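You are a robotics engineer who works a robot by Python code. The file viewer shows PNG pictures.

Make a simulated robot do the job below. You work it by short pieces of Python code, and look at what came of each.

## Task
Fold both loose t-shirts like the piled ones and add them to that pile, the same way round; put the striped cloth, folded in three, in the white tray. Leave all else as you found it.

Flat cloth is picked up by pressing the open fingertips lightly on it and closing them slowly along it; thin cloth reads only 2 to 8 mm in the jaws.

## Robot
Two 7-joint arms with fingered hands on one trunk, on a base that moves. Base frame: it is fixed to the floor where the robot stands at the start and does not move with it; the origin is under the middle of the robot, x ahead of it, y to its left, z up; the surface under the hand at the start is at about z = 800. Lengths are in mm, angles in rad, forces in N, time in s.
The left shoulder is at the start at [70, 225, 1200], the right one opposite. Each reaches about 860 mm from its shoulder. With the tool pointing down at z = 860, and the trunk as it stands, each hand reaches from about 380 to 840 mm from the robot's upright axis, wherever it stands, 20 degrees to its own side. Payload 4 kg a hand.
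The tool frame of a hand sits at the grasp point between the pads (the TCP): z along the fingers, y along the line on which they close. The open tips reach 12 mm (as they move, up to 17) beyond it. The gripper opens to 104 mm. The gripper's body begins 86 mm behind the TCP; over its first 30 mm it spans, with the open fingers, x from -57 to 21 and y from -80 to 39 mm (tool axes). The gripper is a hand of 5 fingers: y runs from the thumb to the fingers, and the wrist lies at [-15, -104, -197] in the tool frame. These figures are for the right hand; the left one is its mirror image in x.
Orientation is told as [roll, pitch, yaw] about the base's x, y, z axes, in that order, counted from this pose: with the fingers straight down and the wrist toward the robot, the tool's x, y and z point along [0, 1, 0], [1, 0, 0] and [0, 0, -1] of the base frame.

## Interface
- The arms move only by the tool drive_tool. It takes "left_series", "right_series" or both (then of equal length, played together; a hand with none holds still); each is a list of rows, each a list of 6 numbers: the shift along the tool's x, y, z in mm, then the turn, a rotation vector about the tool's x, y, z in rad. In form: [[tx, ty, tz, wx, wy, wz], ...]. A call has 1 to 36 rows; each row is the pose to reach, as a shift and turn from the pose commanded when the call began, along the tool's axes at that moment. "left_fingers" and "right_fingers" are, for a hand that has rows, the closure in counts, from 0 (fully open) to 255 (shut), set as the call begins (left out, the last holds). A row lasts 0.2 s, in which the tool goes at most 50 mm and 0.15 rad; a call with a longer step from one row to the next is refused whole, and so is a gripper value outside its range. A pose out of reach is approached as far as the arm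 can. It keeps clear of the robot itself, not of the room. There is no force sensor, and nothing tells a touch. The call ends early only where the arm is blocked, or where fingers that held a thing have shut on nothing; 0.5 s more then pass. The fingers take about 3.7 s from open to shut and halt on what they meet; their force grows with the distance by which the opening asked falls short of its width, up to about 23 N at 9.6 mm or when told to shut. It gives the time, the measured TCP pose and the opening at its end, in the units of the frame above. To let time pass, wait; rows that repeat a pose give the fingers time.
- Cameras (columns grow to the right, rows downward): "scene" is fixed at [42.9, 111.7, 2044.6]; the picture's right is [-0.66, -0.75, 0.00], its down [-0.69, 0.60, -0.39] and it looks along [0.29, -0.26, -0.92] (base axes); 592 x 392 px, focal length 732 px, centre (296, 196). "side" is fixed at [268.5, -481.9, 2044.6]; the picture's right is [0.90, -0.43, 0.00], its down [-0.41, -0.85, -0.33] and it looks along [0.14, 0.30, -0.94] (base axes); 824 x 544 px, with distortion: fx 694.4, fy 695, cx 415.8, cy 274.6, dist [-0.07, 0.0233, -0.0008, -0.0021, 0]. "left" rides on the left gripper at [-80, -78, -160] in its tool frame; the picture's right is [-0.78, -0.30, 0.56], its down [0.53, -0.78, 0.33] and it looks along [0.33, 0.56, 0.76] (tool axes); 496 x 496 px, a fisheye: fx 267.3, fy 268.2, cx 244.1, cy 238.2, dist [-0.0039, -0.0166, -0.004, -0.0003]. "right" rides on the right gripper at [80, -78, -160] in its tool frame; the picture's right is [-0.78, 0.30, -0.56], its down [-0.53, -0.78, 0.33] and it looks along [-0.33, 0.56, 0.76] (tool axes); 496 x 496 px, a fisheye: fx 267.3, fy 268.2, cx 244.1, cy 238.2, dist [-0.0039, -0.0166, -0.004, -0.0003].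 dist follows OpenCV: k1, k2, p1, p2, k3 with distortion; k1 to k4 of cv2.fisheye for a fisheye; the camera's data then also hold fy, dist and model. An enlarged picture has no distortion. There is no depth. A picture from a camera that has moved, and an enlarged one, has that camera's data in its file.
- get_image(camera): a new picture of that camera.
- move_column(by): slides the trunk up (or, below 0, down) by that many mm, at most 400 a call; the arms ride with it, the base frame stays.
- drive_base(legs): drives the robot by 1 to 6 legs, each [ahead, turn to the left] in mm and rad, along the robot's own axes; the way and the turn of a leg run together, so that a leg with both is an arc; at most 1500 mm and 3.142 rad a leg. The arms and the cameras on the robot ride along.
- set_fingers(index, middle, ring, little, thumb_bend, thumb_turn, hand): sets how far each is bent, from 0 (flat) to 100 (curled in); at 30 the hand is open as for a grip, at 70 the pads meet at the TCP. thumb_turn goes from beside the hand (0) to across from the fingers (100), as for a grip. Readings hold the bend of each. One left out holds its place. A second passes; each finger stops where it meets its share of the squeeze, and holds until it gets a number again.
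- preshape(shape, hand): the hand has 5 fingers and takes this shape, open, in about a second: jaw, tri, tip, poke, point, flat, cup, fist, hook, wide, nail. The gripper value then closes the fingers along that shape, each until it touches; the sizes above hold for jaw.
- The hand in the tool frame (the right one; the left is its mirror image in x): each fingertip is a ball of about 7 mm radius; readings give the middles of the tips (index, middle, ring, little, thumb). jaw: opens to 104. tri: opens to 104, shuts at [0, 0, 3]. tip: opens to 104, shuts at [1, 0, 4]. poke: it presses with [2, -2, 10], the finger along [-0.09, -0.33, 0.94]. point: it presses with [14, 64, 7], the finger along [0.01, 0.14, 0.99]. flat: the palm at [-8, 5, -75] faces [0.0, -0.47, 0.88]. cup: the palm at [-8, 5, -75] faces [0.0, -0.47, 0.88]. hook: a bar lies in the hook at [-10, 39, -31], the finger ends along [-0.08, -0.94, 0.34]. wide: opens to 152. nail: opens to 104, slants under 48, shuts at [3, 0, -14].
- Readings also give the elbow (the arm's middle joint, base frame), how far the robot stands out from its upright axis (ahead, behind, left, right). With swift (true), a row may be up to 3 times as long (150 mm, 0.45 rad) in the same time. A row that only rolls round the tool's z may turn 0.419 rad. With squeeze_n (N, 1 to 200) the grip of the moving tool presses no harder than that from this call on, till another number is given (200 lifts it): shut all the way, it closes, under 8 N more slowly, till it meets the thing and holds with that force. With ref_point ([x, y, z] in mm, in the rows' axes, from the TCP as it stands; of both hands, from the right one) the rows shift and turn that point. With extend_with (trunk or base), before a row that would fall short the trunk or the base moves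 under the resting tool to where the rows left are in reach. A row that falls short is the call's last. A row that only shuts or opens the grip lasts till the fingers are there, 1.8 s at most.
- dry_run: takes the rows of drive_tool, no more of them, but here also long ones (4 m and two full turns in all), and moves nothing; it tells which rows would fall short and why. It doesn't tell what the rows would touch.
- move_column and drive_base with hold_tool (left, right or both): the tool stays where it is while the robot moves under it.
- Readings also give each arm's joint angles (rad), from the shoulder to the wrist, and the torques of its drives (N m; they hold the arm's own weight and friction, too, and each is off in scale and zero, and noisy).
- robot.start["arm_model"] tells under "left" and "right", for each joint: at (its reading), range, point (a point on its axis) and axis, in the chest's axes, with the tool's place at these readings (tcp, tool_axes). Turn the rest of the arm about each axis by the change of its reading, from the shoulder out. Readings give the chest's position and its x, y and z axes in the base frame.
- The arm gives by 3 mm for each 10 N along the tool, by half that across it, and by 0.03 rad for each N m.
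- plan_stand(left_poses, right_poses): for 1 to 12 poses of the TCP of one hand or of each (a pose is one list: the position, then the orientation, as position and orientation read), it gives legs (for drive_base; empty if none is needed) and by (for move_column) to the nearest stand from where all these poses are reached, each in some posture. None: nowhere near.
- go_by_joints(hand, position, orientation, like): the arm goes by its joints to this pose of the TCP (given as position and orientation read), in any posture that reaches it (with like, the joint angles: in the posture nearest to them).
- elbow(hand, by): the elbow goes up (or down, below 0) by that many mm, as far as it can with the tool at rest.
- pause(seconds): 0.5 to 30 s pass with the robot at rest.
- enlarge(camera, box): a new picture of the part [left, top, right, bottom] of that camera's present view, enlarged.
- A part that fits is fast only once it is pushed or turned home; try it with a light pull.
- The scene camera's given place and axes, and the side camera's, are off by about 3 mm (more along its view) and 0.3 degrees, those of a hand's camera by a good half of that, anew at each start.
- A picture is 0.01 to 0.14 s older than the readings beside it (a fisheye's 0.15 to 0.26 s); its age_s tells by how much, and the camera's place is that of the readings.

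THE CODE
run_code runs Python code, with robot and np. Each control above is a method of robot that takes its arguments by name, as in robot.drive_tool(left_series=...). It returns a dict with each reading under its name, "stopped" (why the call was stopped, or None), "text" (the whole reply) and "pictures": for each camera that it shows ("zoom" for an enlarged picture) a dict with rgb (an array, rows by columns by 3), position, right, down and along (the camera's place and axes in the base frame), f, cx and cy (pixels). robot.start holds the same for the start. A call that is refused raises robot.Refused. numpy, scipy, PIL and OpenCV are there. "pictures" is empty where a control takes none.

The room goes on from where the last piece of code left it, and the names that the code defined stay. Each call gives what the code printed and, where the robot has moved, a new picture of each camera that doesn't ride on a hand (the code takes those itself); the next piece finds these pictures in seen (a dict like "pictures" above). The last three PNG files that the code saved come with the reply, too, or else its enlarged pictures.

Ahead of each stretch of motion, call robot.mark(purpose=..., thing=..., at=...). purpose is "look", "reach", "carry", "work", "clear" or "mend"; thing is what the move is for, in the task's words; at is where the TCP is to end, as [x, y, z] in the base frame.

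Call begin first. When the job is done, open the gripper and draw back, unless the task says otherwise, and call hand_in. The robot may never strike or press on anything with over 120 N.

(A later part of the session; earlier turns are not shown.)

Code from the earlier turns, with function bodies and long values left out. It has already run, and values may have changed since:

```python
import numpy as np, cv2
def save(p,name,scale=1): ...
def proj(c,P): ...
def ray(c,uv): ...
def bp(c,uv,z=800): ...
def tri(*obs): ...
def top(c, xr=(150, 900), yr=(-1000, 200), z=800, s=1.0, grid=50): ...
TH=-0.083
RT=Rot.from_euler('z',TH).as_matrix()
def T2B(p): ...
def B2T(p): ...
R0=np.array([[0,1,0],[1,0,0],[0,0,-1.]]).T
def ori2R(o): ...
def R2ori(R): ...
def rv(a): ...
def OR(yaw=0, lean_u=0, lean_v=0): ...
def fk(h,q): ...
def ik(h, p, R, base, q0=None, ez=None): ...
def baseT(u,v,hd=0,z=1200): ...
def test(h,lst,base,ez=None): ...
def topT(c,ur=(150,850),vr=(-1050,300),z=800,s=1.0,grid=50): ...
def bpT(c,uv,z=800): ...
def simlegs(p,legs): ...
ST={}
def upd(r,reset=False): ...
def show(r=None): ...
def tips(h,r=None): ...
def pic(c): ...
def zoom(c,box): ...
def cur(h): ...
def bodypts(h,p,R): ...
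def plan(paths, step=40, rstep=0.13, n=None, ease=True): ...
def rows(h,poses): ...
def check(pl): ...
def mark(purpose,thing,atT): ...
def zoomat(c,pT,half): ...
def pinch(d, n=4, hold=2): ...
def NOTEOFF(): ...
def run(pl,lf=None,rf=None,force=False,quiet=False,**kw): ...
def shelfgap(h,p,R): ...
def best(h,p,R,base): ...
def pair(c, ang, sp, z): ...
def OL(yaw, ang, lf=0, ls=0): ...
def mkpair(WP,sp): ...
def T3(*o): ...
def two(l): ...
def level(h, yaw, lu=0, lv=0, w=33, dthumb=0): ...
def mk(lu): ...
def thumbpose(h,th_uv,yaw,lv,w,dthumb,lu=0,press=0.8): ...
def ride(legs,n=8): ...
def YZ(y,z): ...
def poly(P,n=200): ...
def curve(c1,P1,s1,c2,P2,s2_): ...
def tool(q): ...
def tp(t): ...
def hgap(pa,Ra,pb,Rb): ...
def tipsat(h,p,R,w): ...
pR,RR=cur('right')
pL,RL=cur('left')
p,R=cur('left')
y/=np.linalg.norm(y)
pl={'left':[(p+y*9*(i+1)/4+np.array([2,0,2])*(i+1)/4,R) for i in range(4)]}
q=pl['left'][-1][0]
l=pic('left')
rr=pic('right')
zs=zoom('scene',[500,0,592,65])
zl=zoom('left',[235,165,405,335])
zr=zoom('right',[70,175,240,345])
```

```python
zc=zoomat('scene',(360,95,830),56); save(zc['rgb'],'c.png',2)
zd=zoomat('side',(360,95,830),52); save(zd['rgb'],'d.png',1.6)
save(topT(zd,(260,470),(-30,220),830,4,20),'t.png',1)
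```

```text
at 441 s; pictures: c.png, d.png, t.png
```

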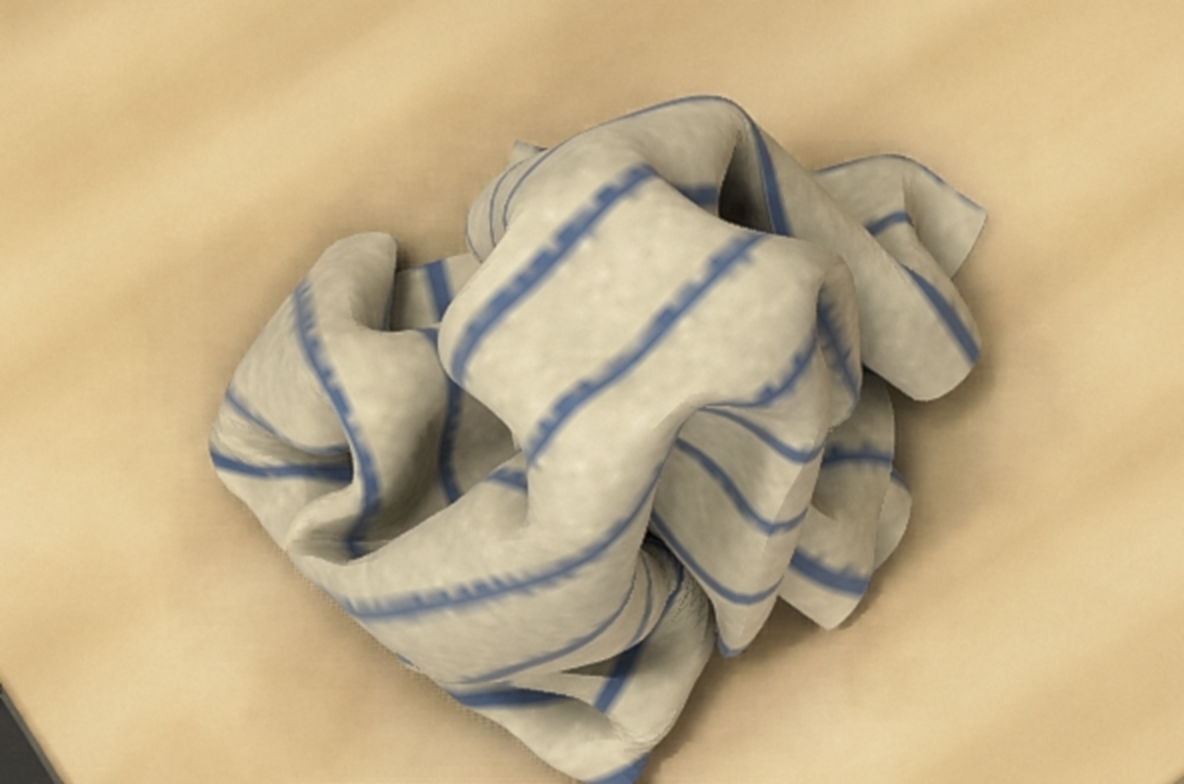

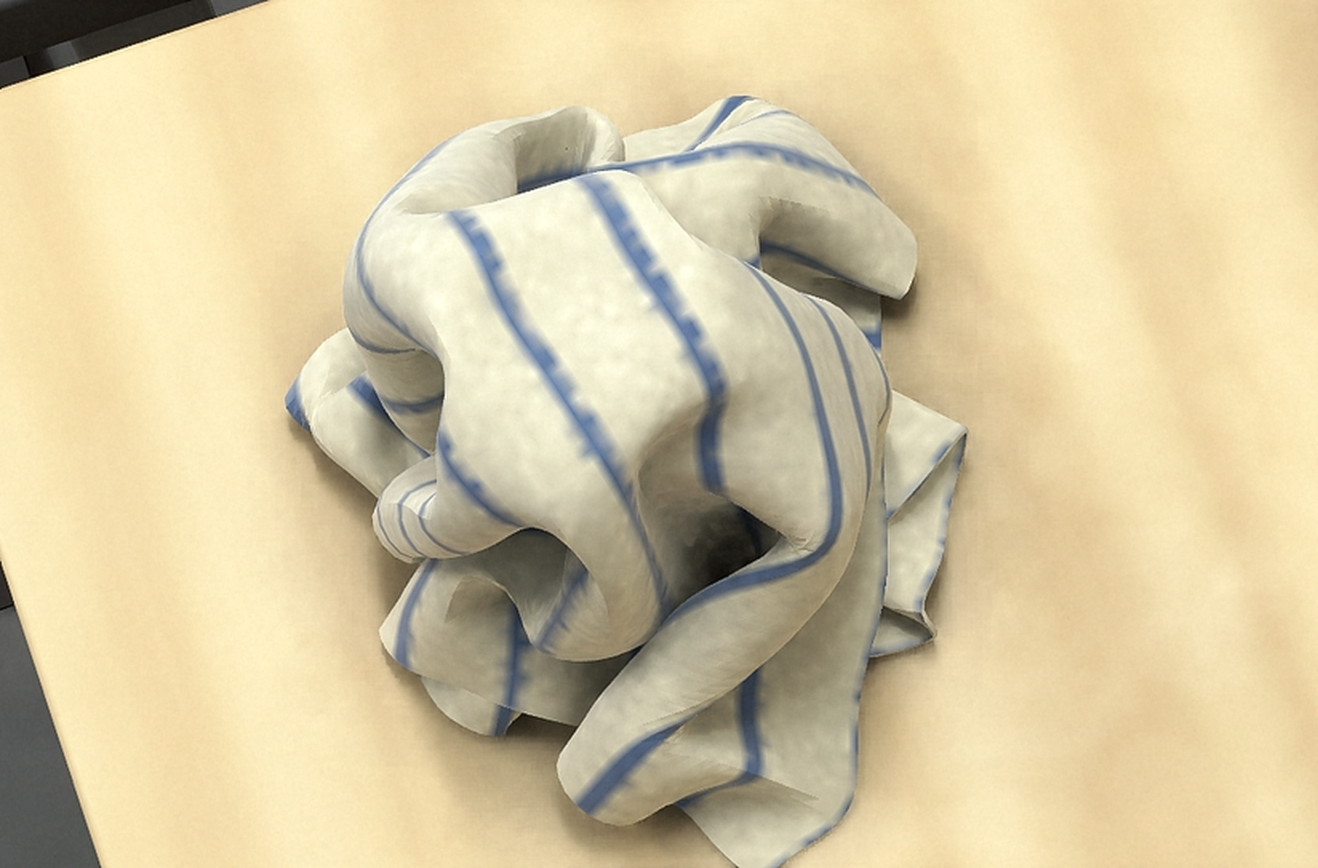

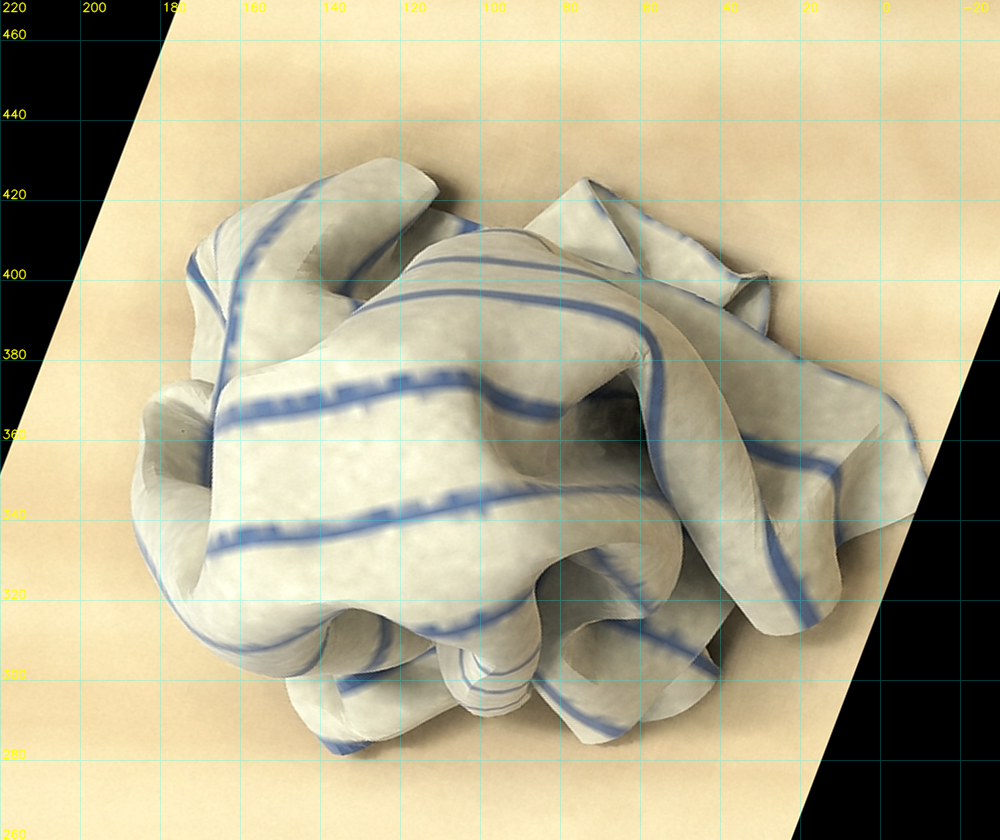

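```python
zc=zoomat('scene',(320,35,815),33); save(zc['rgb'],'c.png',2)
zd=zoomat('side',(320,35,815),33); save(zd['rgb'],'d.png',1.6)
```

```text
at 441 s; pictures: c.png, d.png
```

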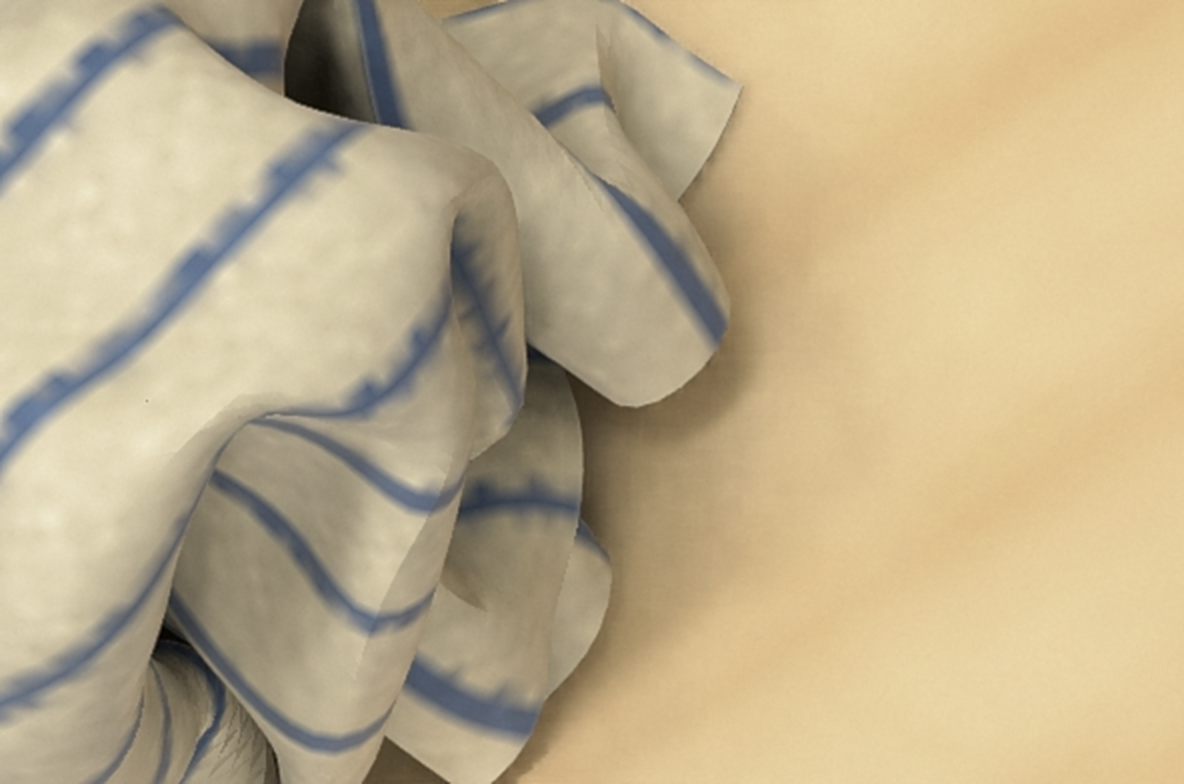

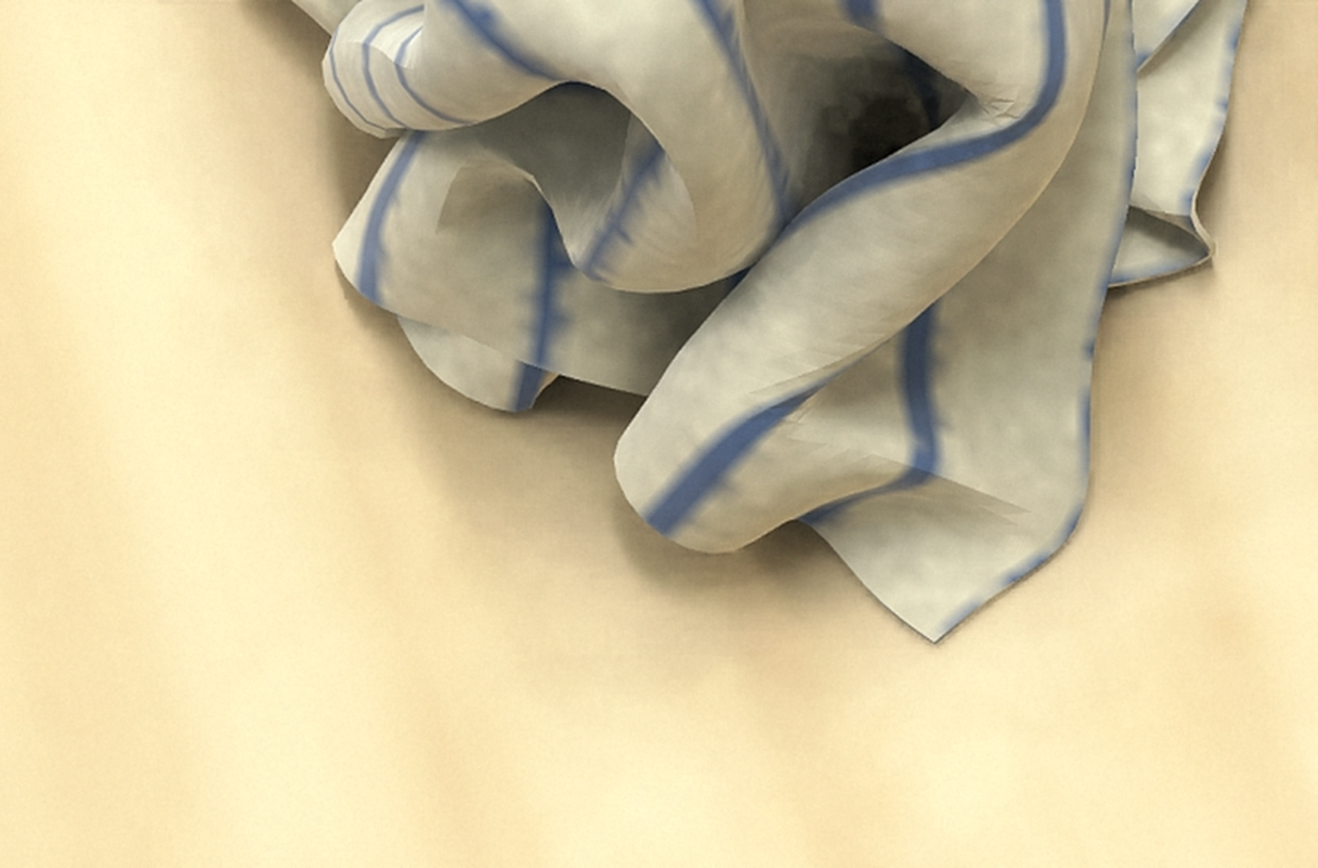

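```python
for nm,a,b in[('A',(742,85),(935,642)),('A stripe1 bend',(600,95),(925,470)),('A edge bend',(615,2),(1078,525)),('stripe2 end',(718,340),(657,526)),('fold tip',(630,405),(617,455)),
              ('B',(480,793),(333,245)),('B stripe1 end',(534,720),(368,295)),('B stripe2 end',(579,507),(542,366)),('under stripe end',(585,535),(522,410)),('lobe stripe',(518,405),(587,275))]:
    print(nm,T3((zc,a,2),(zd,b,1.6)))
print(bpT(zd,np.array([935,642])/1.6,803),bpT(zd,np.array([333,245])/1.6,810))
```

```text
A (array([345.8,  -7.5, 812.9]), [0.1, 0.1])
A stripe1 bend (array([352.4,  11.4, 829.7]), [0.1, 0.1])
A edge bend (array([369. ,   1.2, 812.6]), [2.2, 2.2])
stripe2 end (array([314. ,  17.8, 827. ]), [0.3, 0.3])
fold tip (array([313.3,  32.3, 823.2]), [1.1, 1.1])
B (array([283.8,  80.4, 814.9]), [0.4, 0.4])
B stripe1 end (array([286.4,  68.7, 820.8]), [0.2, 0.2])
B stripe2 end (array([306.3,  47.1, 826.2]), [0.3, 0.3])
under stripe end (array([303.2,  47.2, 815.1]), [1.6, 1.6])
lobe stripe (array([316.8,  47.2, 852.3]), [0.0, 0.0])
[346.22803343  -3.79268594 803.        ] [284.03874081  82.73234748 810.        ]
at 441 s; pictures: none, as the robot has not moved
```

```python
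def ORl(yaw,pitch,roll=0):
    # yaw about z, then the fingers lean forward along the yaw direction by pitch, and to the hand's left by roll
    return RT@rv([0,0,np.radians(yaw)])@rv([np.radians(roll),0,0])@rv([0,-np.radians(pitch),0])@R0
legs=[[-190,0.2],[0,0.42],[160,0.40]]
ride(legs)
RB=ORl(-5,42); RA=ORl(62,18)
for hd in(0.4,0.5,0.65):
    bT=(-50,-275,hd,1200)
    print(hd,best('left',np.array([296,75,822.]),RB,bT),best('right',np.array([349,4,818.]),RA,bT))
print(hgap(np.array([296,75,822.]),RB,np.array([349,4,818.]),RA))
```

```text
base -42 -277 0.506 gaps {'left': -7, 'right': -46} {'left': array([580., -62., 942.]), 'right': array([ 679., -127.,  941.])}
left [296.  75. 822.] err 0 margin 0.49 [-0.27  0.77 -0.39  2.02  0.18 -0.05  0.38] el [-215.  130.  961.] wr [ 88. 108. 899.]
right [349.   4. 818.] err 0 margin 0.61 [ 0.77  0.4  -1.46  1.9   0.   -1.02  1.08] el [ 384. -439.  978.] wr [ 287. -145.  973.]
0.4 None None
left [296.  75. 822.] err 0 margin 0.54 [-0.08  0.77 -0.58  1.97  0.18 -0.07  0.39] el [-216.  132.  955.] wr [ 88. 108. 899.]
right [349.   4. 818.] err 0 margin 0.54 [ 0.15  0.2  -0.74  1.98 -0.05 -1.03  0.36] el [ 235. -436.  879.] wr [ 287. -145.  973.]
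0.5 None None
left [296.  75. 822.] err 0 margin 0.62 [ 0.2   0.72 -0.86  1.89  0.29 -0.08  0.33] el [-217.  132.  950.] wr [ 88. 108. 899.]
right [349.   4. 818.] err 0 margin 0.43 [-0.09  0.07 -0.44  2.08 -0.07 -1.02  0.11] el [ 177. -416.  870.] wr [ 287. -145.  973.]
0.65 None None
(54, 4, 4)
at 441 s; pictures: none, as the robot has not moved
```

```python
def backmap(p,R,bf):
    x,y,hd=ST['robot x, y, heading']; b=B2T([x,y,0]); Rz=rv([0,0,(hd-TH)-bf[2]])
    return Rz@(np.array(p,float)-[bf[0],bf[1],0])+[b[0],b[1],0],Rz@R
bf=(-42,-277,0.506)
pl_,Rl_=backmap((240,70,950),ORl(-5,22),bf); pr_,Rr_=backmap((322,-75,955),ORl(58,10),bf)
print(np.round(pl_),np.round(pr_))
pl=plan({'left':[((470,-745,955),OR(-42,-10,-12)),((450,-590,955),OR(-55,2,-16)),(pl_,Rl_)],
         'right':[((455,-915,965),OR(10,-6,2)),((385,-770,970),OR(4,4,1)),(pr_,Rr_)]},step=42)
mark('clear','orange t-shirt',pr_)
if check(pl):
    run(pl)
    ride(legs)
    z=zoomat('right',(390,-870,870),75); save(z['rgb'],'z.png',2)
    save(pic('right')['rgb'],'r.png',2)
    zs=zoom('scene',[500,0,592,100]); save(zs['rgb'],'s.png',1.6)
```

```text
[ 423. -460.  950.] [ 343. -606.  955.]
left 12 rows; shelf gap 40
right 12 rows; shelf gap 32
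hand gap 45
every row is in reach
t 443.6 stopped None base [ -20. -401.] -0.514 chest z 1200.3
left [ 422.7 -460.3  949.9] dev [-0.6 -0.3 -0.1] w 25.1 el [ 375.    0. 1171.] q [ 1.25  1.38 -1.72  2.49  0.22 -0.62  1.15]
right [ 342.4 -606.4  955.2] dev [-0.3 -0.6  0.2] w 42.6 el [  58. -859.  997.] q [ 0.8   0.47 -1.11  2.35  0.38 -1.58  0.9 ]
base -42 -277 0.506 gaps {'left': 143, 'right': 202} {'left': array([240.,  70., 950.]), 'right': array([322., -75., 955.])}
at 444 s; pictures: scene, side, z.png, r.png, s.png
```

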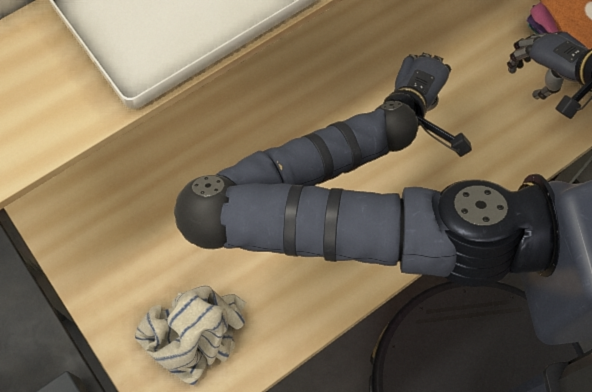

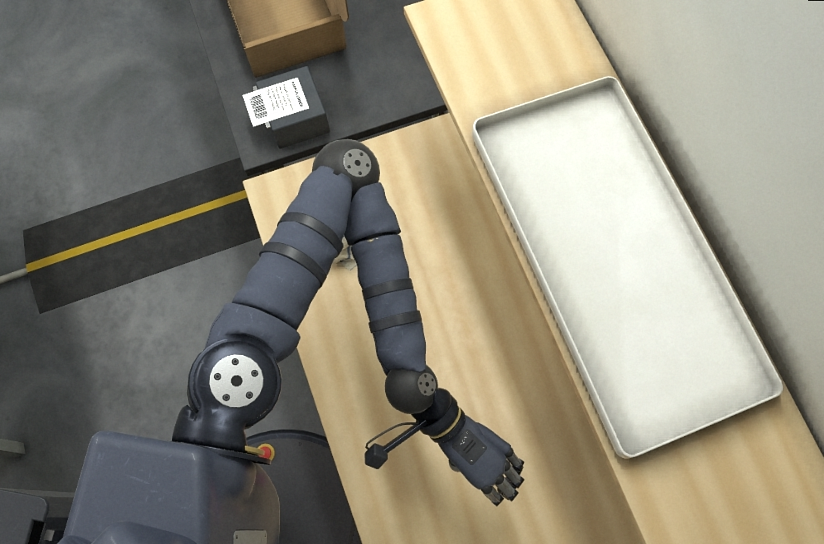

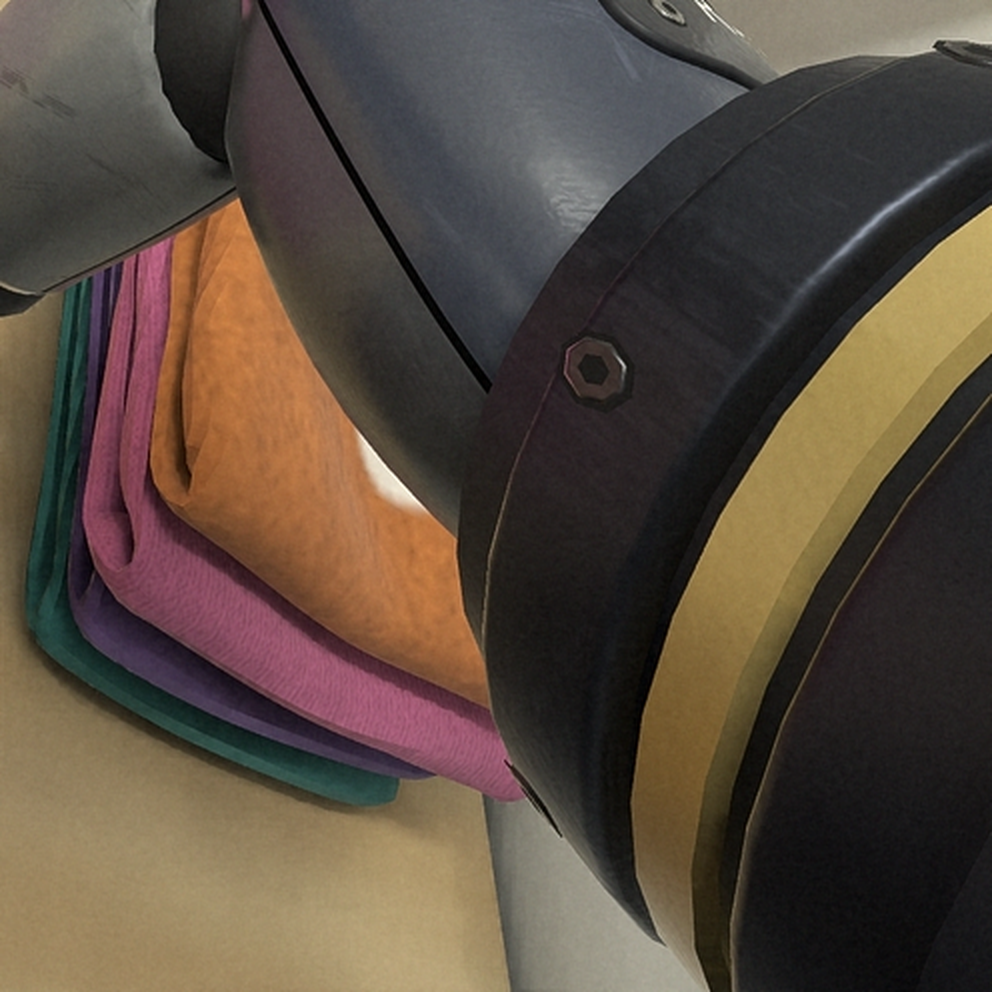

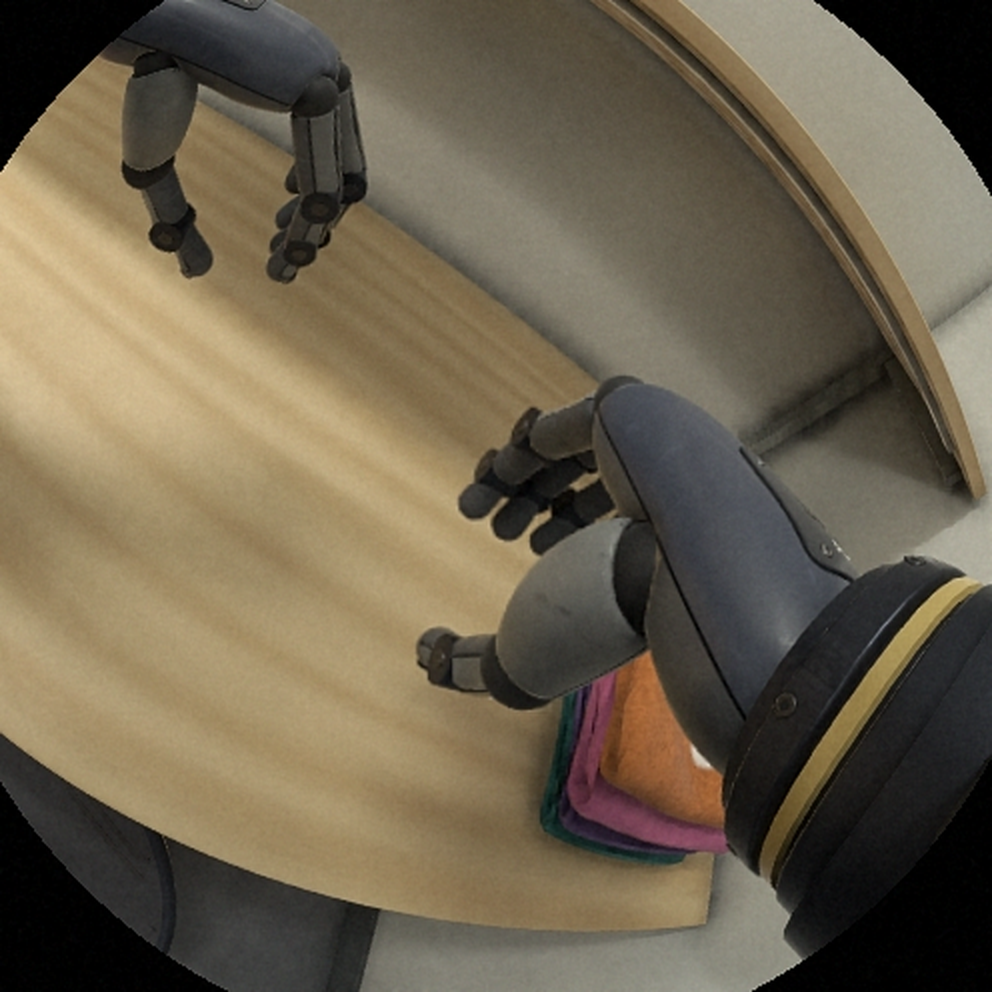

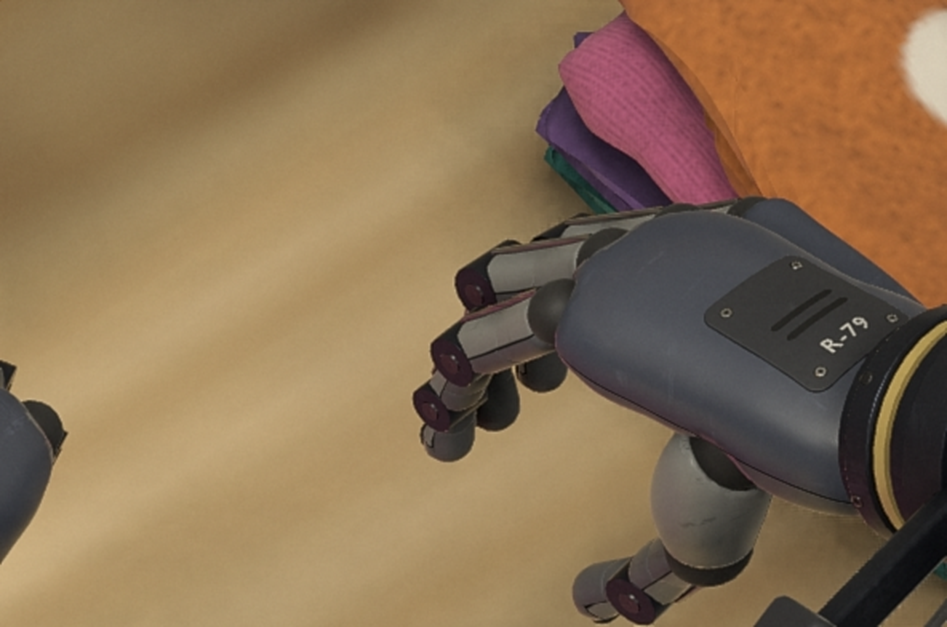

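```python
mark('reach','striped cloth',(349,4,818))
r=robot.drive_base(legs=legs); upd(r,True); show()
save(pic('left')['rgb'],'l.png',2); save(pic('right')['rgb'],'r.png',2)
```

```text
t 447.9 stopped None base [ -39. -277.] 0.498 chest z 1200.3
left [245.5  66.9 949. ] dev [0. 0. 0.] w 25.1 el [-171.  269. 1170.] q [ 1.24  1.37 -1.71  2.49  0.22 -0.62  1.16]
right [326.4 -78.2 954.6] dev [0. 0. 0.] w 42.6 el [ 390. -454.  996.] q [ 0.8   0.47 -1.11  2.35  0.38 -1.58  0.9 ]
at 448 s; pictures: scene, side, l.png, r.png
```

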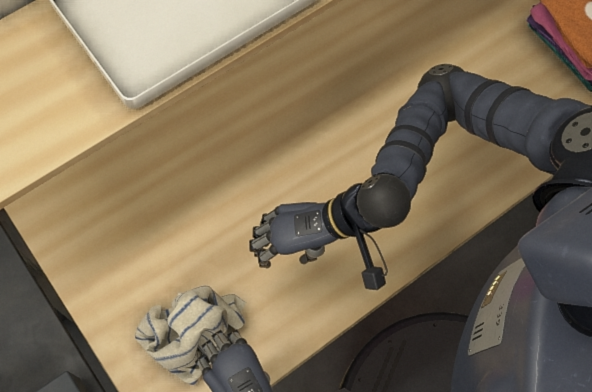

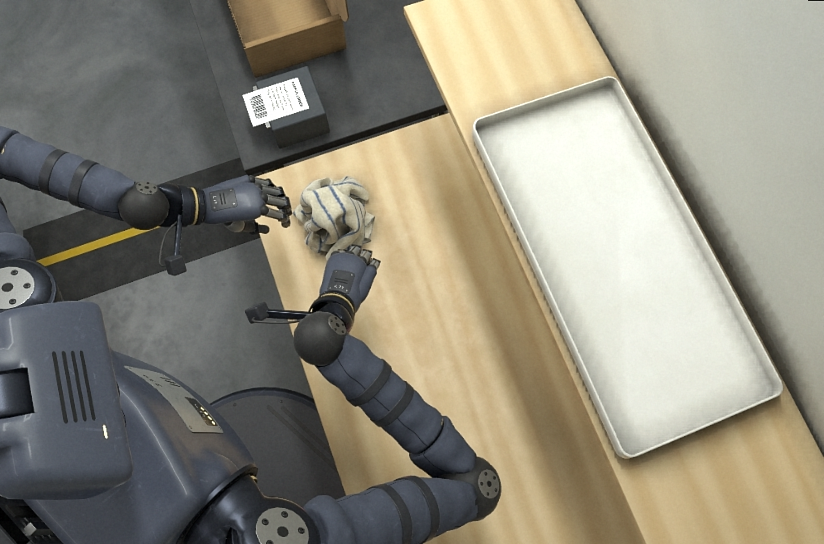

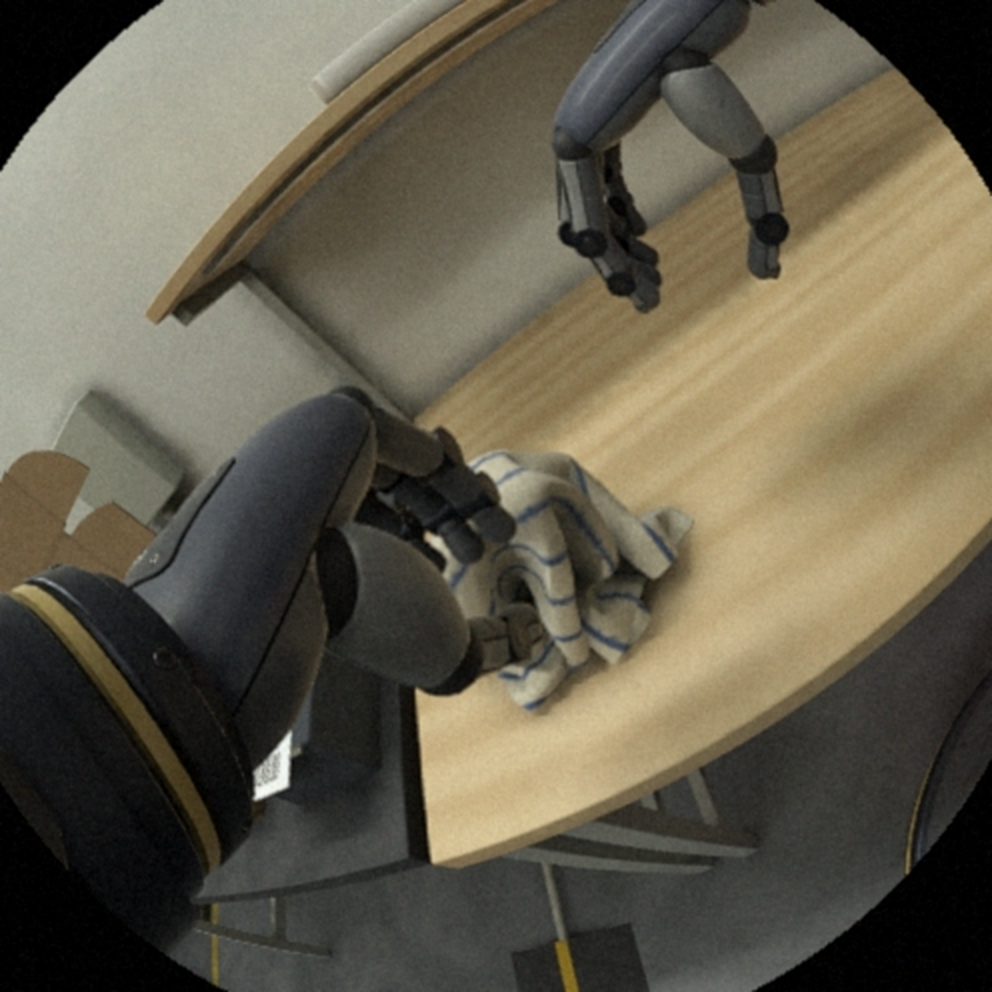

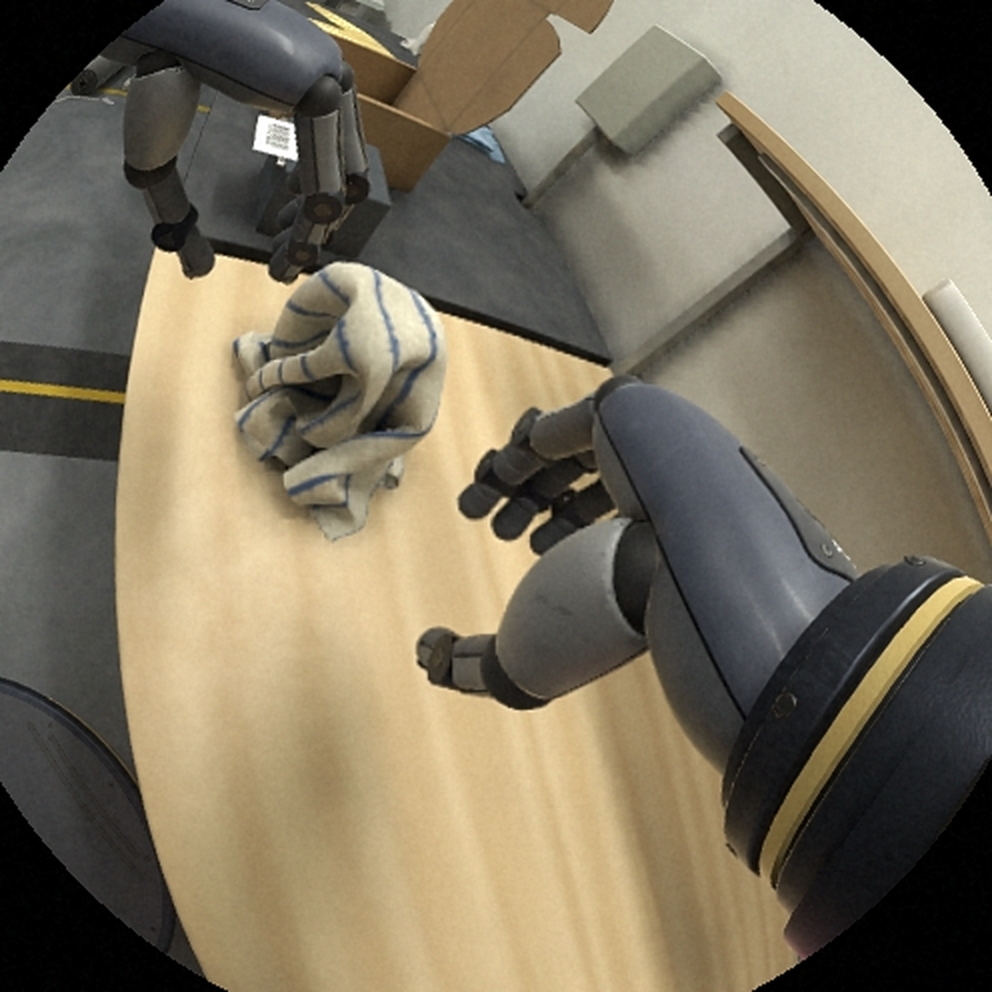

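```python
RB=ORl(-8,42); RA=ORl(62,18)
pB=np.array([297,74,823.]); pA=np.array([349,4,819.])
preB=pB+[-42,6,14]; preA=pA+[-6,-12,45]
pl=plan({'left':[((240,78,890),ORl(-7,34)),(preB,RB)],'right':[((336,-35,900),ORl(60,15)),(preA,RA)]},step=24,n=12)
if check(pl):
    r=robot.preshape(shape='tip',hand='left'); r=robot.preshape(shape='tip',hand='right'); upd(r)
    run(pl,lf=190,rf=175)
    for h in('left','right'): print(np.round(tips(h),1))
    zl=zoomat('left',(297,70,822),60); save(zl['rgb'],'l.png',2)
    zr=zoomat('right',(325,30,822),80); save(zr['rgb'],'r.png',2)
```

```text
left 12 rows; shelf gap 286
right 12 rows; shelf gap 202
hand gap 91
every row is in reach
t 452.5 stopped None base [ -39. -277.] 0.498 chest z 1199.9
left [254.6  79.7 837.6] dev [-0.4 -0.3  0.6] w 25.5 el [-169.  253. 1094.] q [ 0.6   1.23 -1.56  2.08 -1.46 -0.57  2.39]
right [341.9  -9.1 864.3] dev [-1.1 -1.1  0.3] w 31.5 el [ 360. -452.  962.] q [ 0.67  0.42 -1.25  2.04  0.09 -1.14  0.88]
[[272.2  77.6 848.1]
 [221.   92.8 869. ]
 [215.8 109.7 875.2]
 [212.4 122.2 878.6]
 [242.1  81.7 821.4]]
[[353.5  11.1 867.4]
 [340.5 -30.1 907.1]
 [352.4 -41.6 915.8]
 [361.2 -49.1 920.6]
 [331.8 -28.  854.3]]
at 453 s; pictures: scene, side, l.png, r.png
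```

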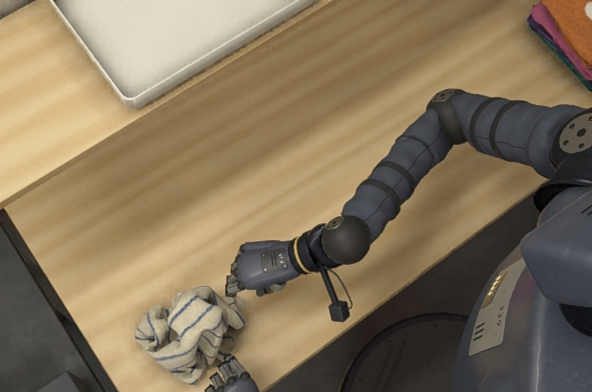

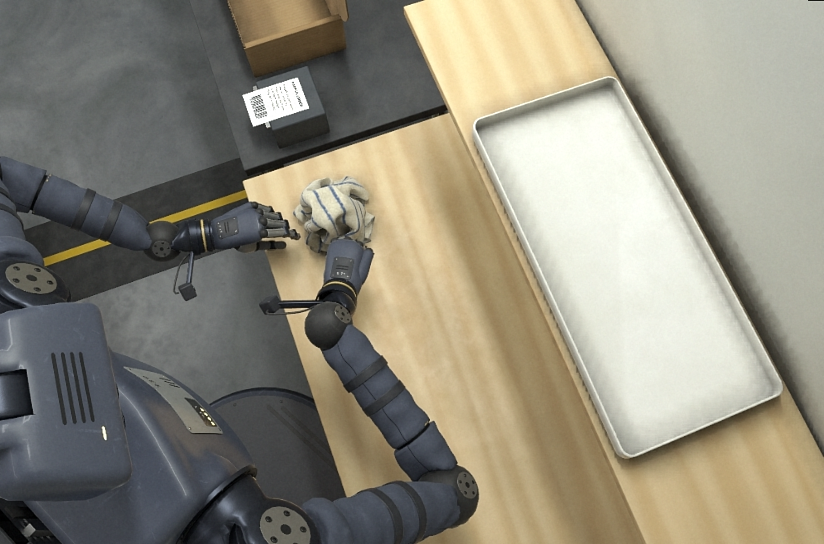

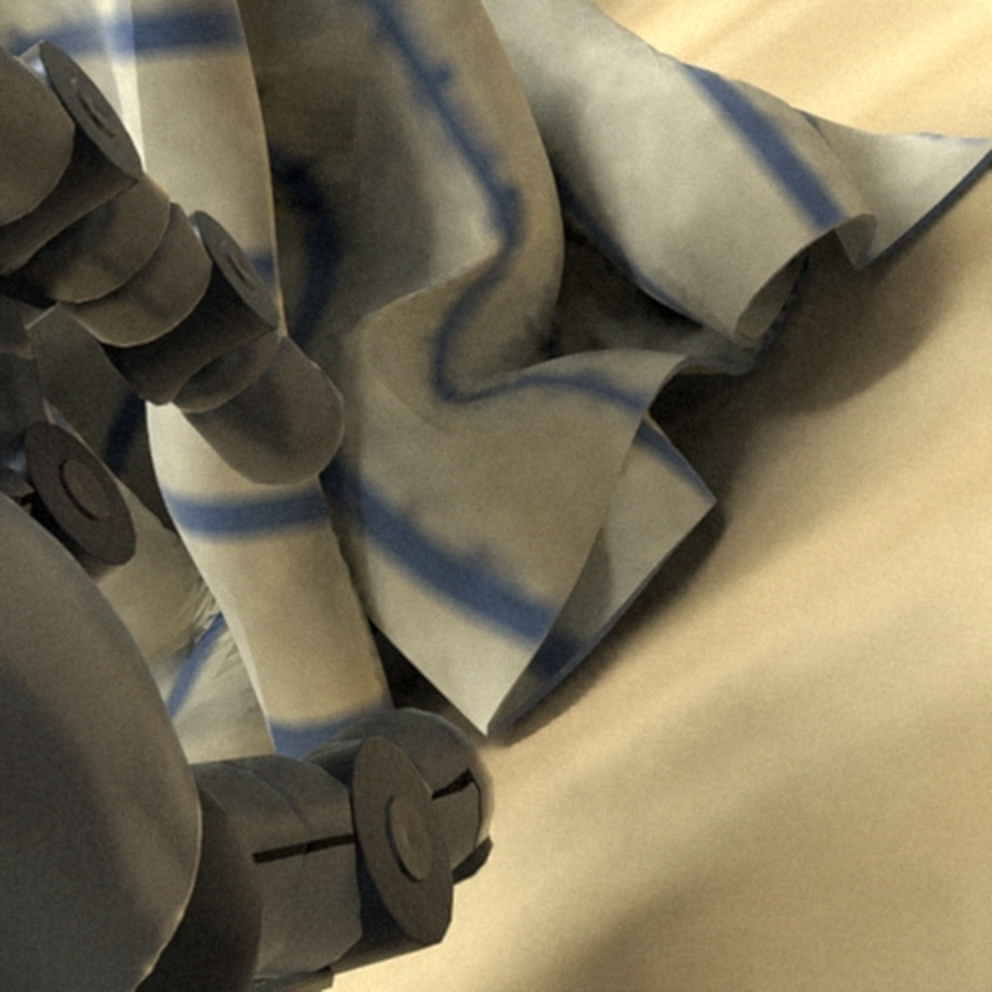

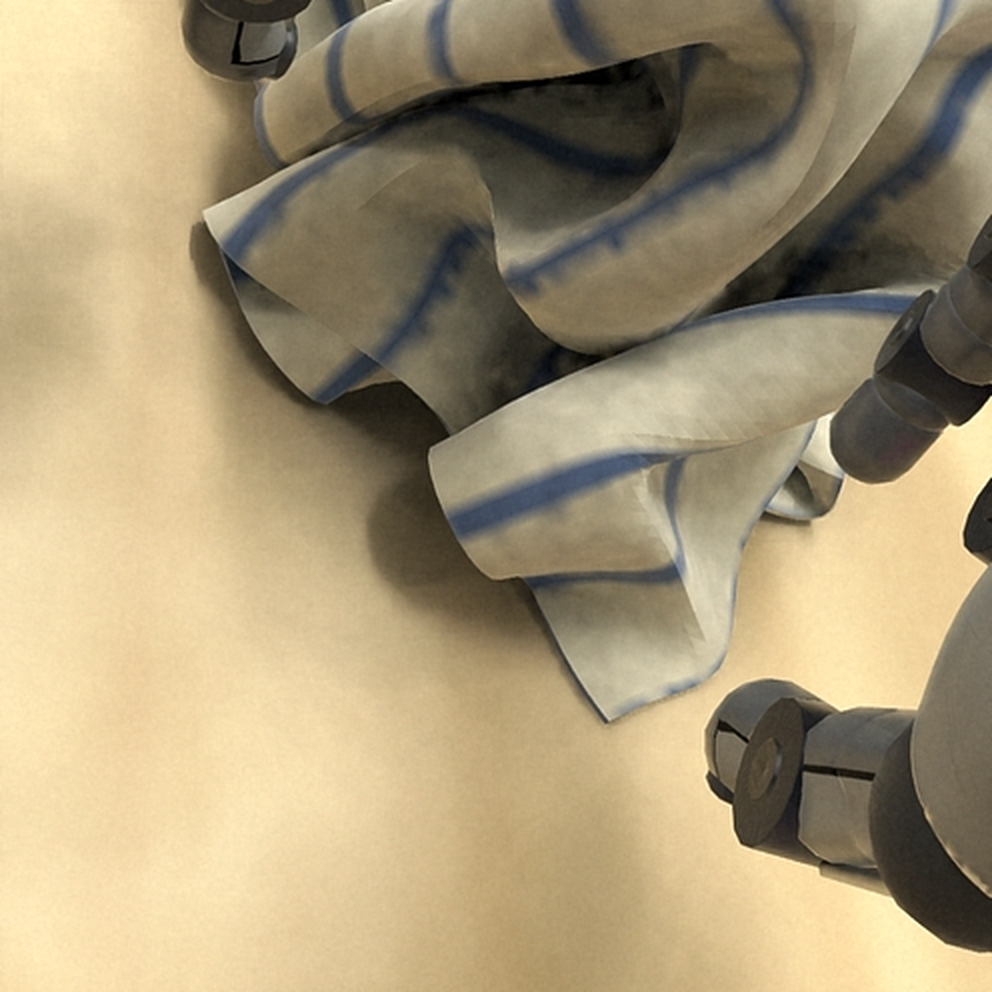

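```python
print(T3((zr,(608,722),2),(zd,(935,642),1.6)))
pA=np.array([349.5,4,818.5])
pl=plan({'right':[(pA+[-1,-2,14],RA),(pA,RA)]},step=14)
run(pl,quiet=True); print(np.round(tips('right'),1))
pinch({'right':(0,0,-3)},n=5,hold=2)
mark('work','striped cloth',(370,-110,1330))
pL,RL=cur('left')
pl=plan({'right':[((350,-2,850),RA),((352,-14,905),ORl(60,22))],'left':[(pL+[-8,6,14],None),(pL+[-20,25,60],ORl(-12,42))]},step=20)
check(pl); run(pl)
save(pic('left')['rgb'],'l.png',2); save(pic('right')['rgb'],'r.png',2)
```

```text
(array([3.466e+02, 1.000e-01, 7.916e+02]), [0.3, 0.3])
[[360.3  23.1 823.2]
 [347.4 -18.1 862.9]
 [359.4 -29.6 871.5]
 [368.2 -37.1 876.3]
 [338.7 -16.  810.1]]
t 457.2 stopped None base [ -39. -277.] 0.498 chest z 1199.9
left [254.4  79.6 837.9] dev [-0.6 -0.4  0.9] w 25.5 el [-169.  253. 1094.] q [ 0.6   1.23 -1.56  2.08 -1.46 -0.57  2.38]
right [349.2   3.5 816.2] dev [-0.3 -0.5  0.7] w 0.0 el [ 344. -449.  949.] q [ 0.62  0.39 -1.26  1.89  0.01 -1.    0.89]
right 7 rows; shelf gap 212
left 7 rows; shelf gap 331
hand gap 85
every row is in reach
t 459.2 stopped None base [ -39. -277.] 0.498 chest z 1199.8
left [234.2 103.8 898. ] dev [-0.8 -1.2  1. ] w 25.5 el [-206.  255. 1151.] q [ 0.68  1.44 -1.51  2.19 -1.64 -0.43  2.66]
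right [351.3 -15.2 905.6] dev [-0.7 -1.2  0.6] w 0.0 el [ 366. -457.  968.] q [ 0.69  0.44 -1.2   2.13  0.07 -1.19  0.89]
at 459 s; pictures: scene, side, l.png, r.png
```

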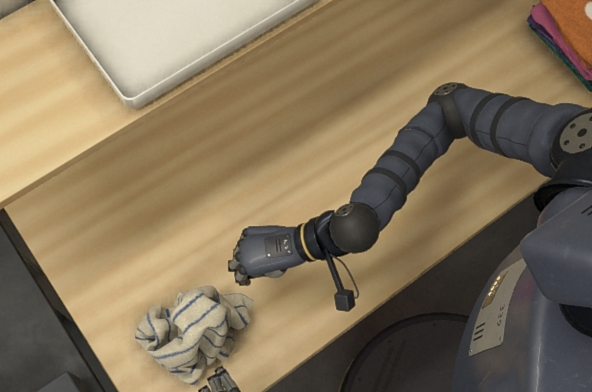

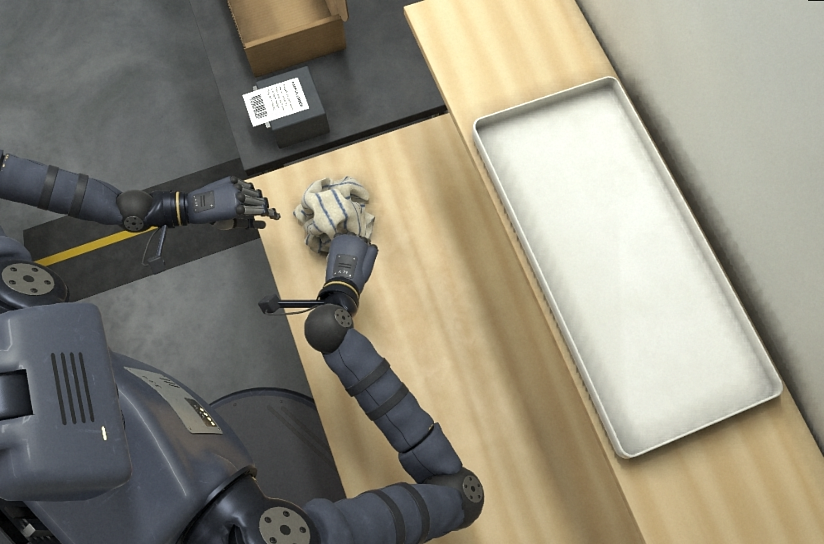

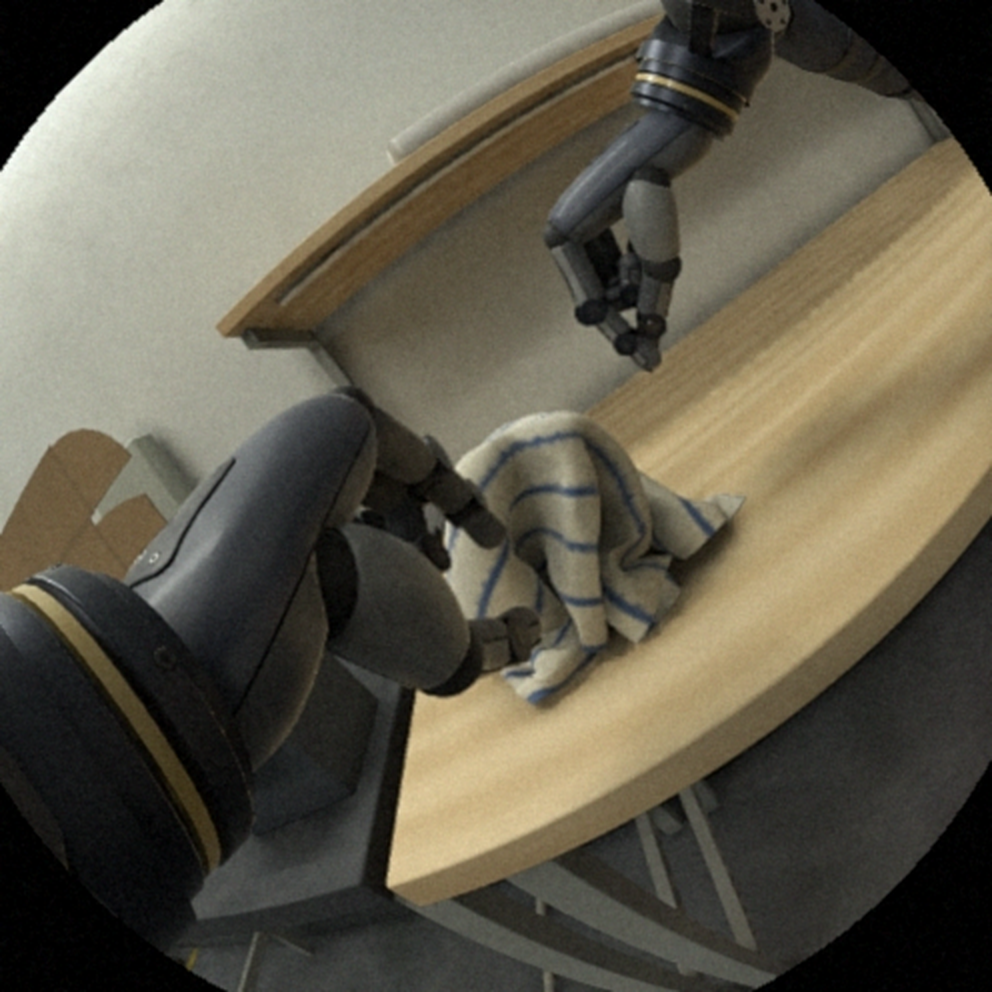

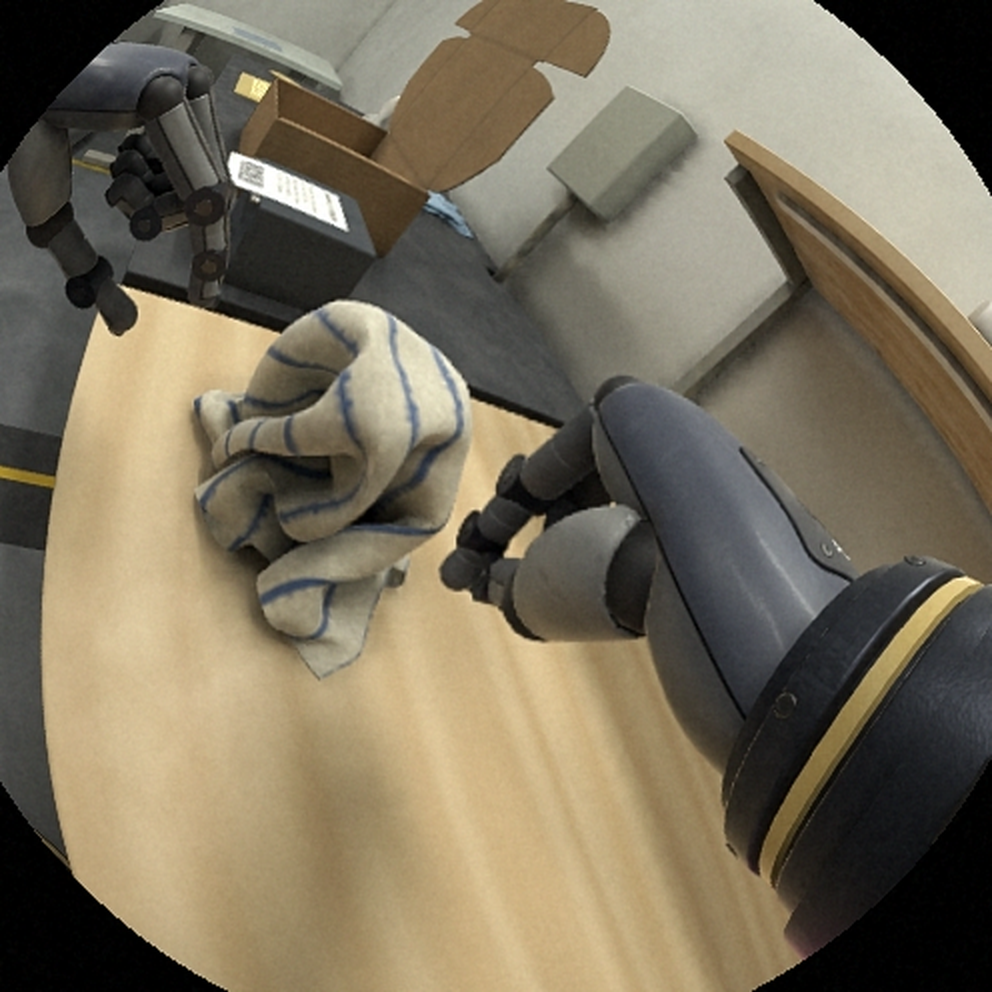

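```python
zr=zoomat('right',(345,5,815),60); save(zr['rgb'],'r.png',2)
zc=zoomat('scene',(345,10,815),30); save(zc['rgb'],'c.png',2)
zl=zoomat('left',(345,5,815),45); save(zl['rgb'],'l.png',2)
```

```text
at 459 s; pictures: r.png, c.png, l.png
```

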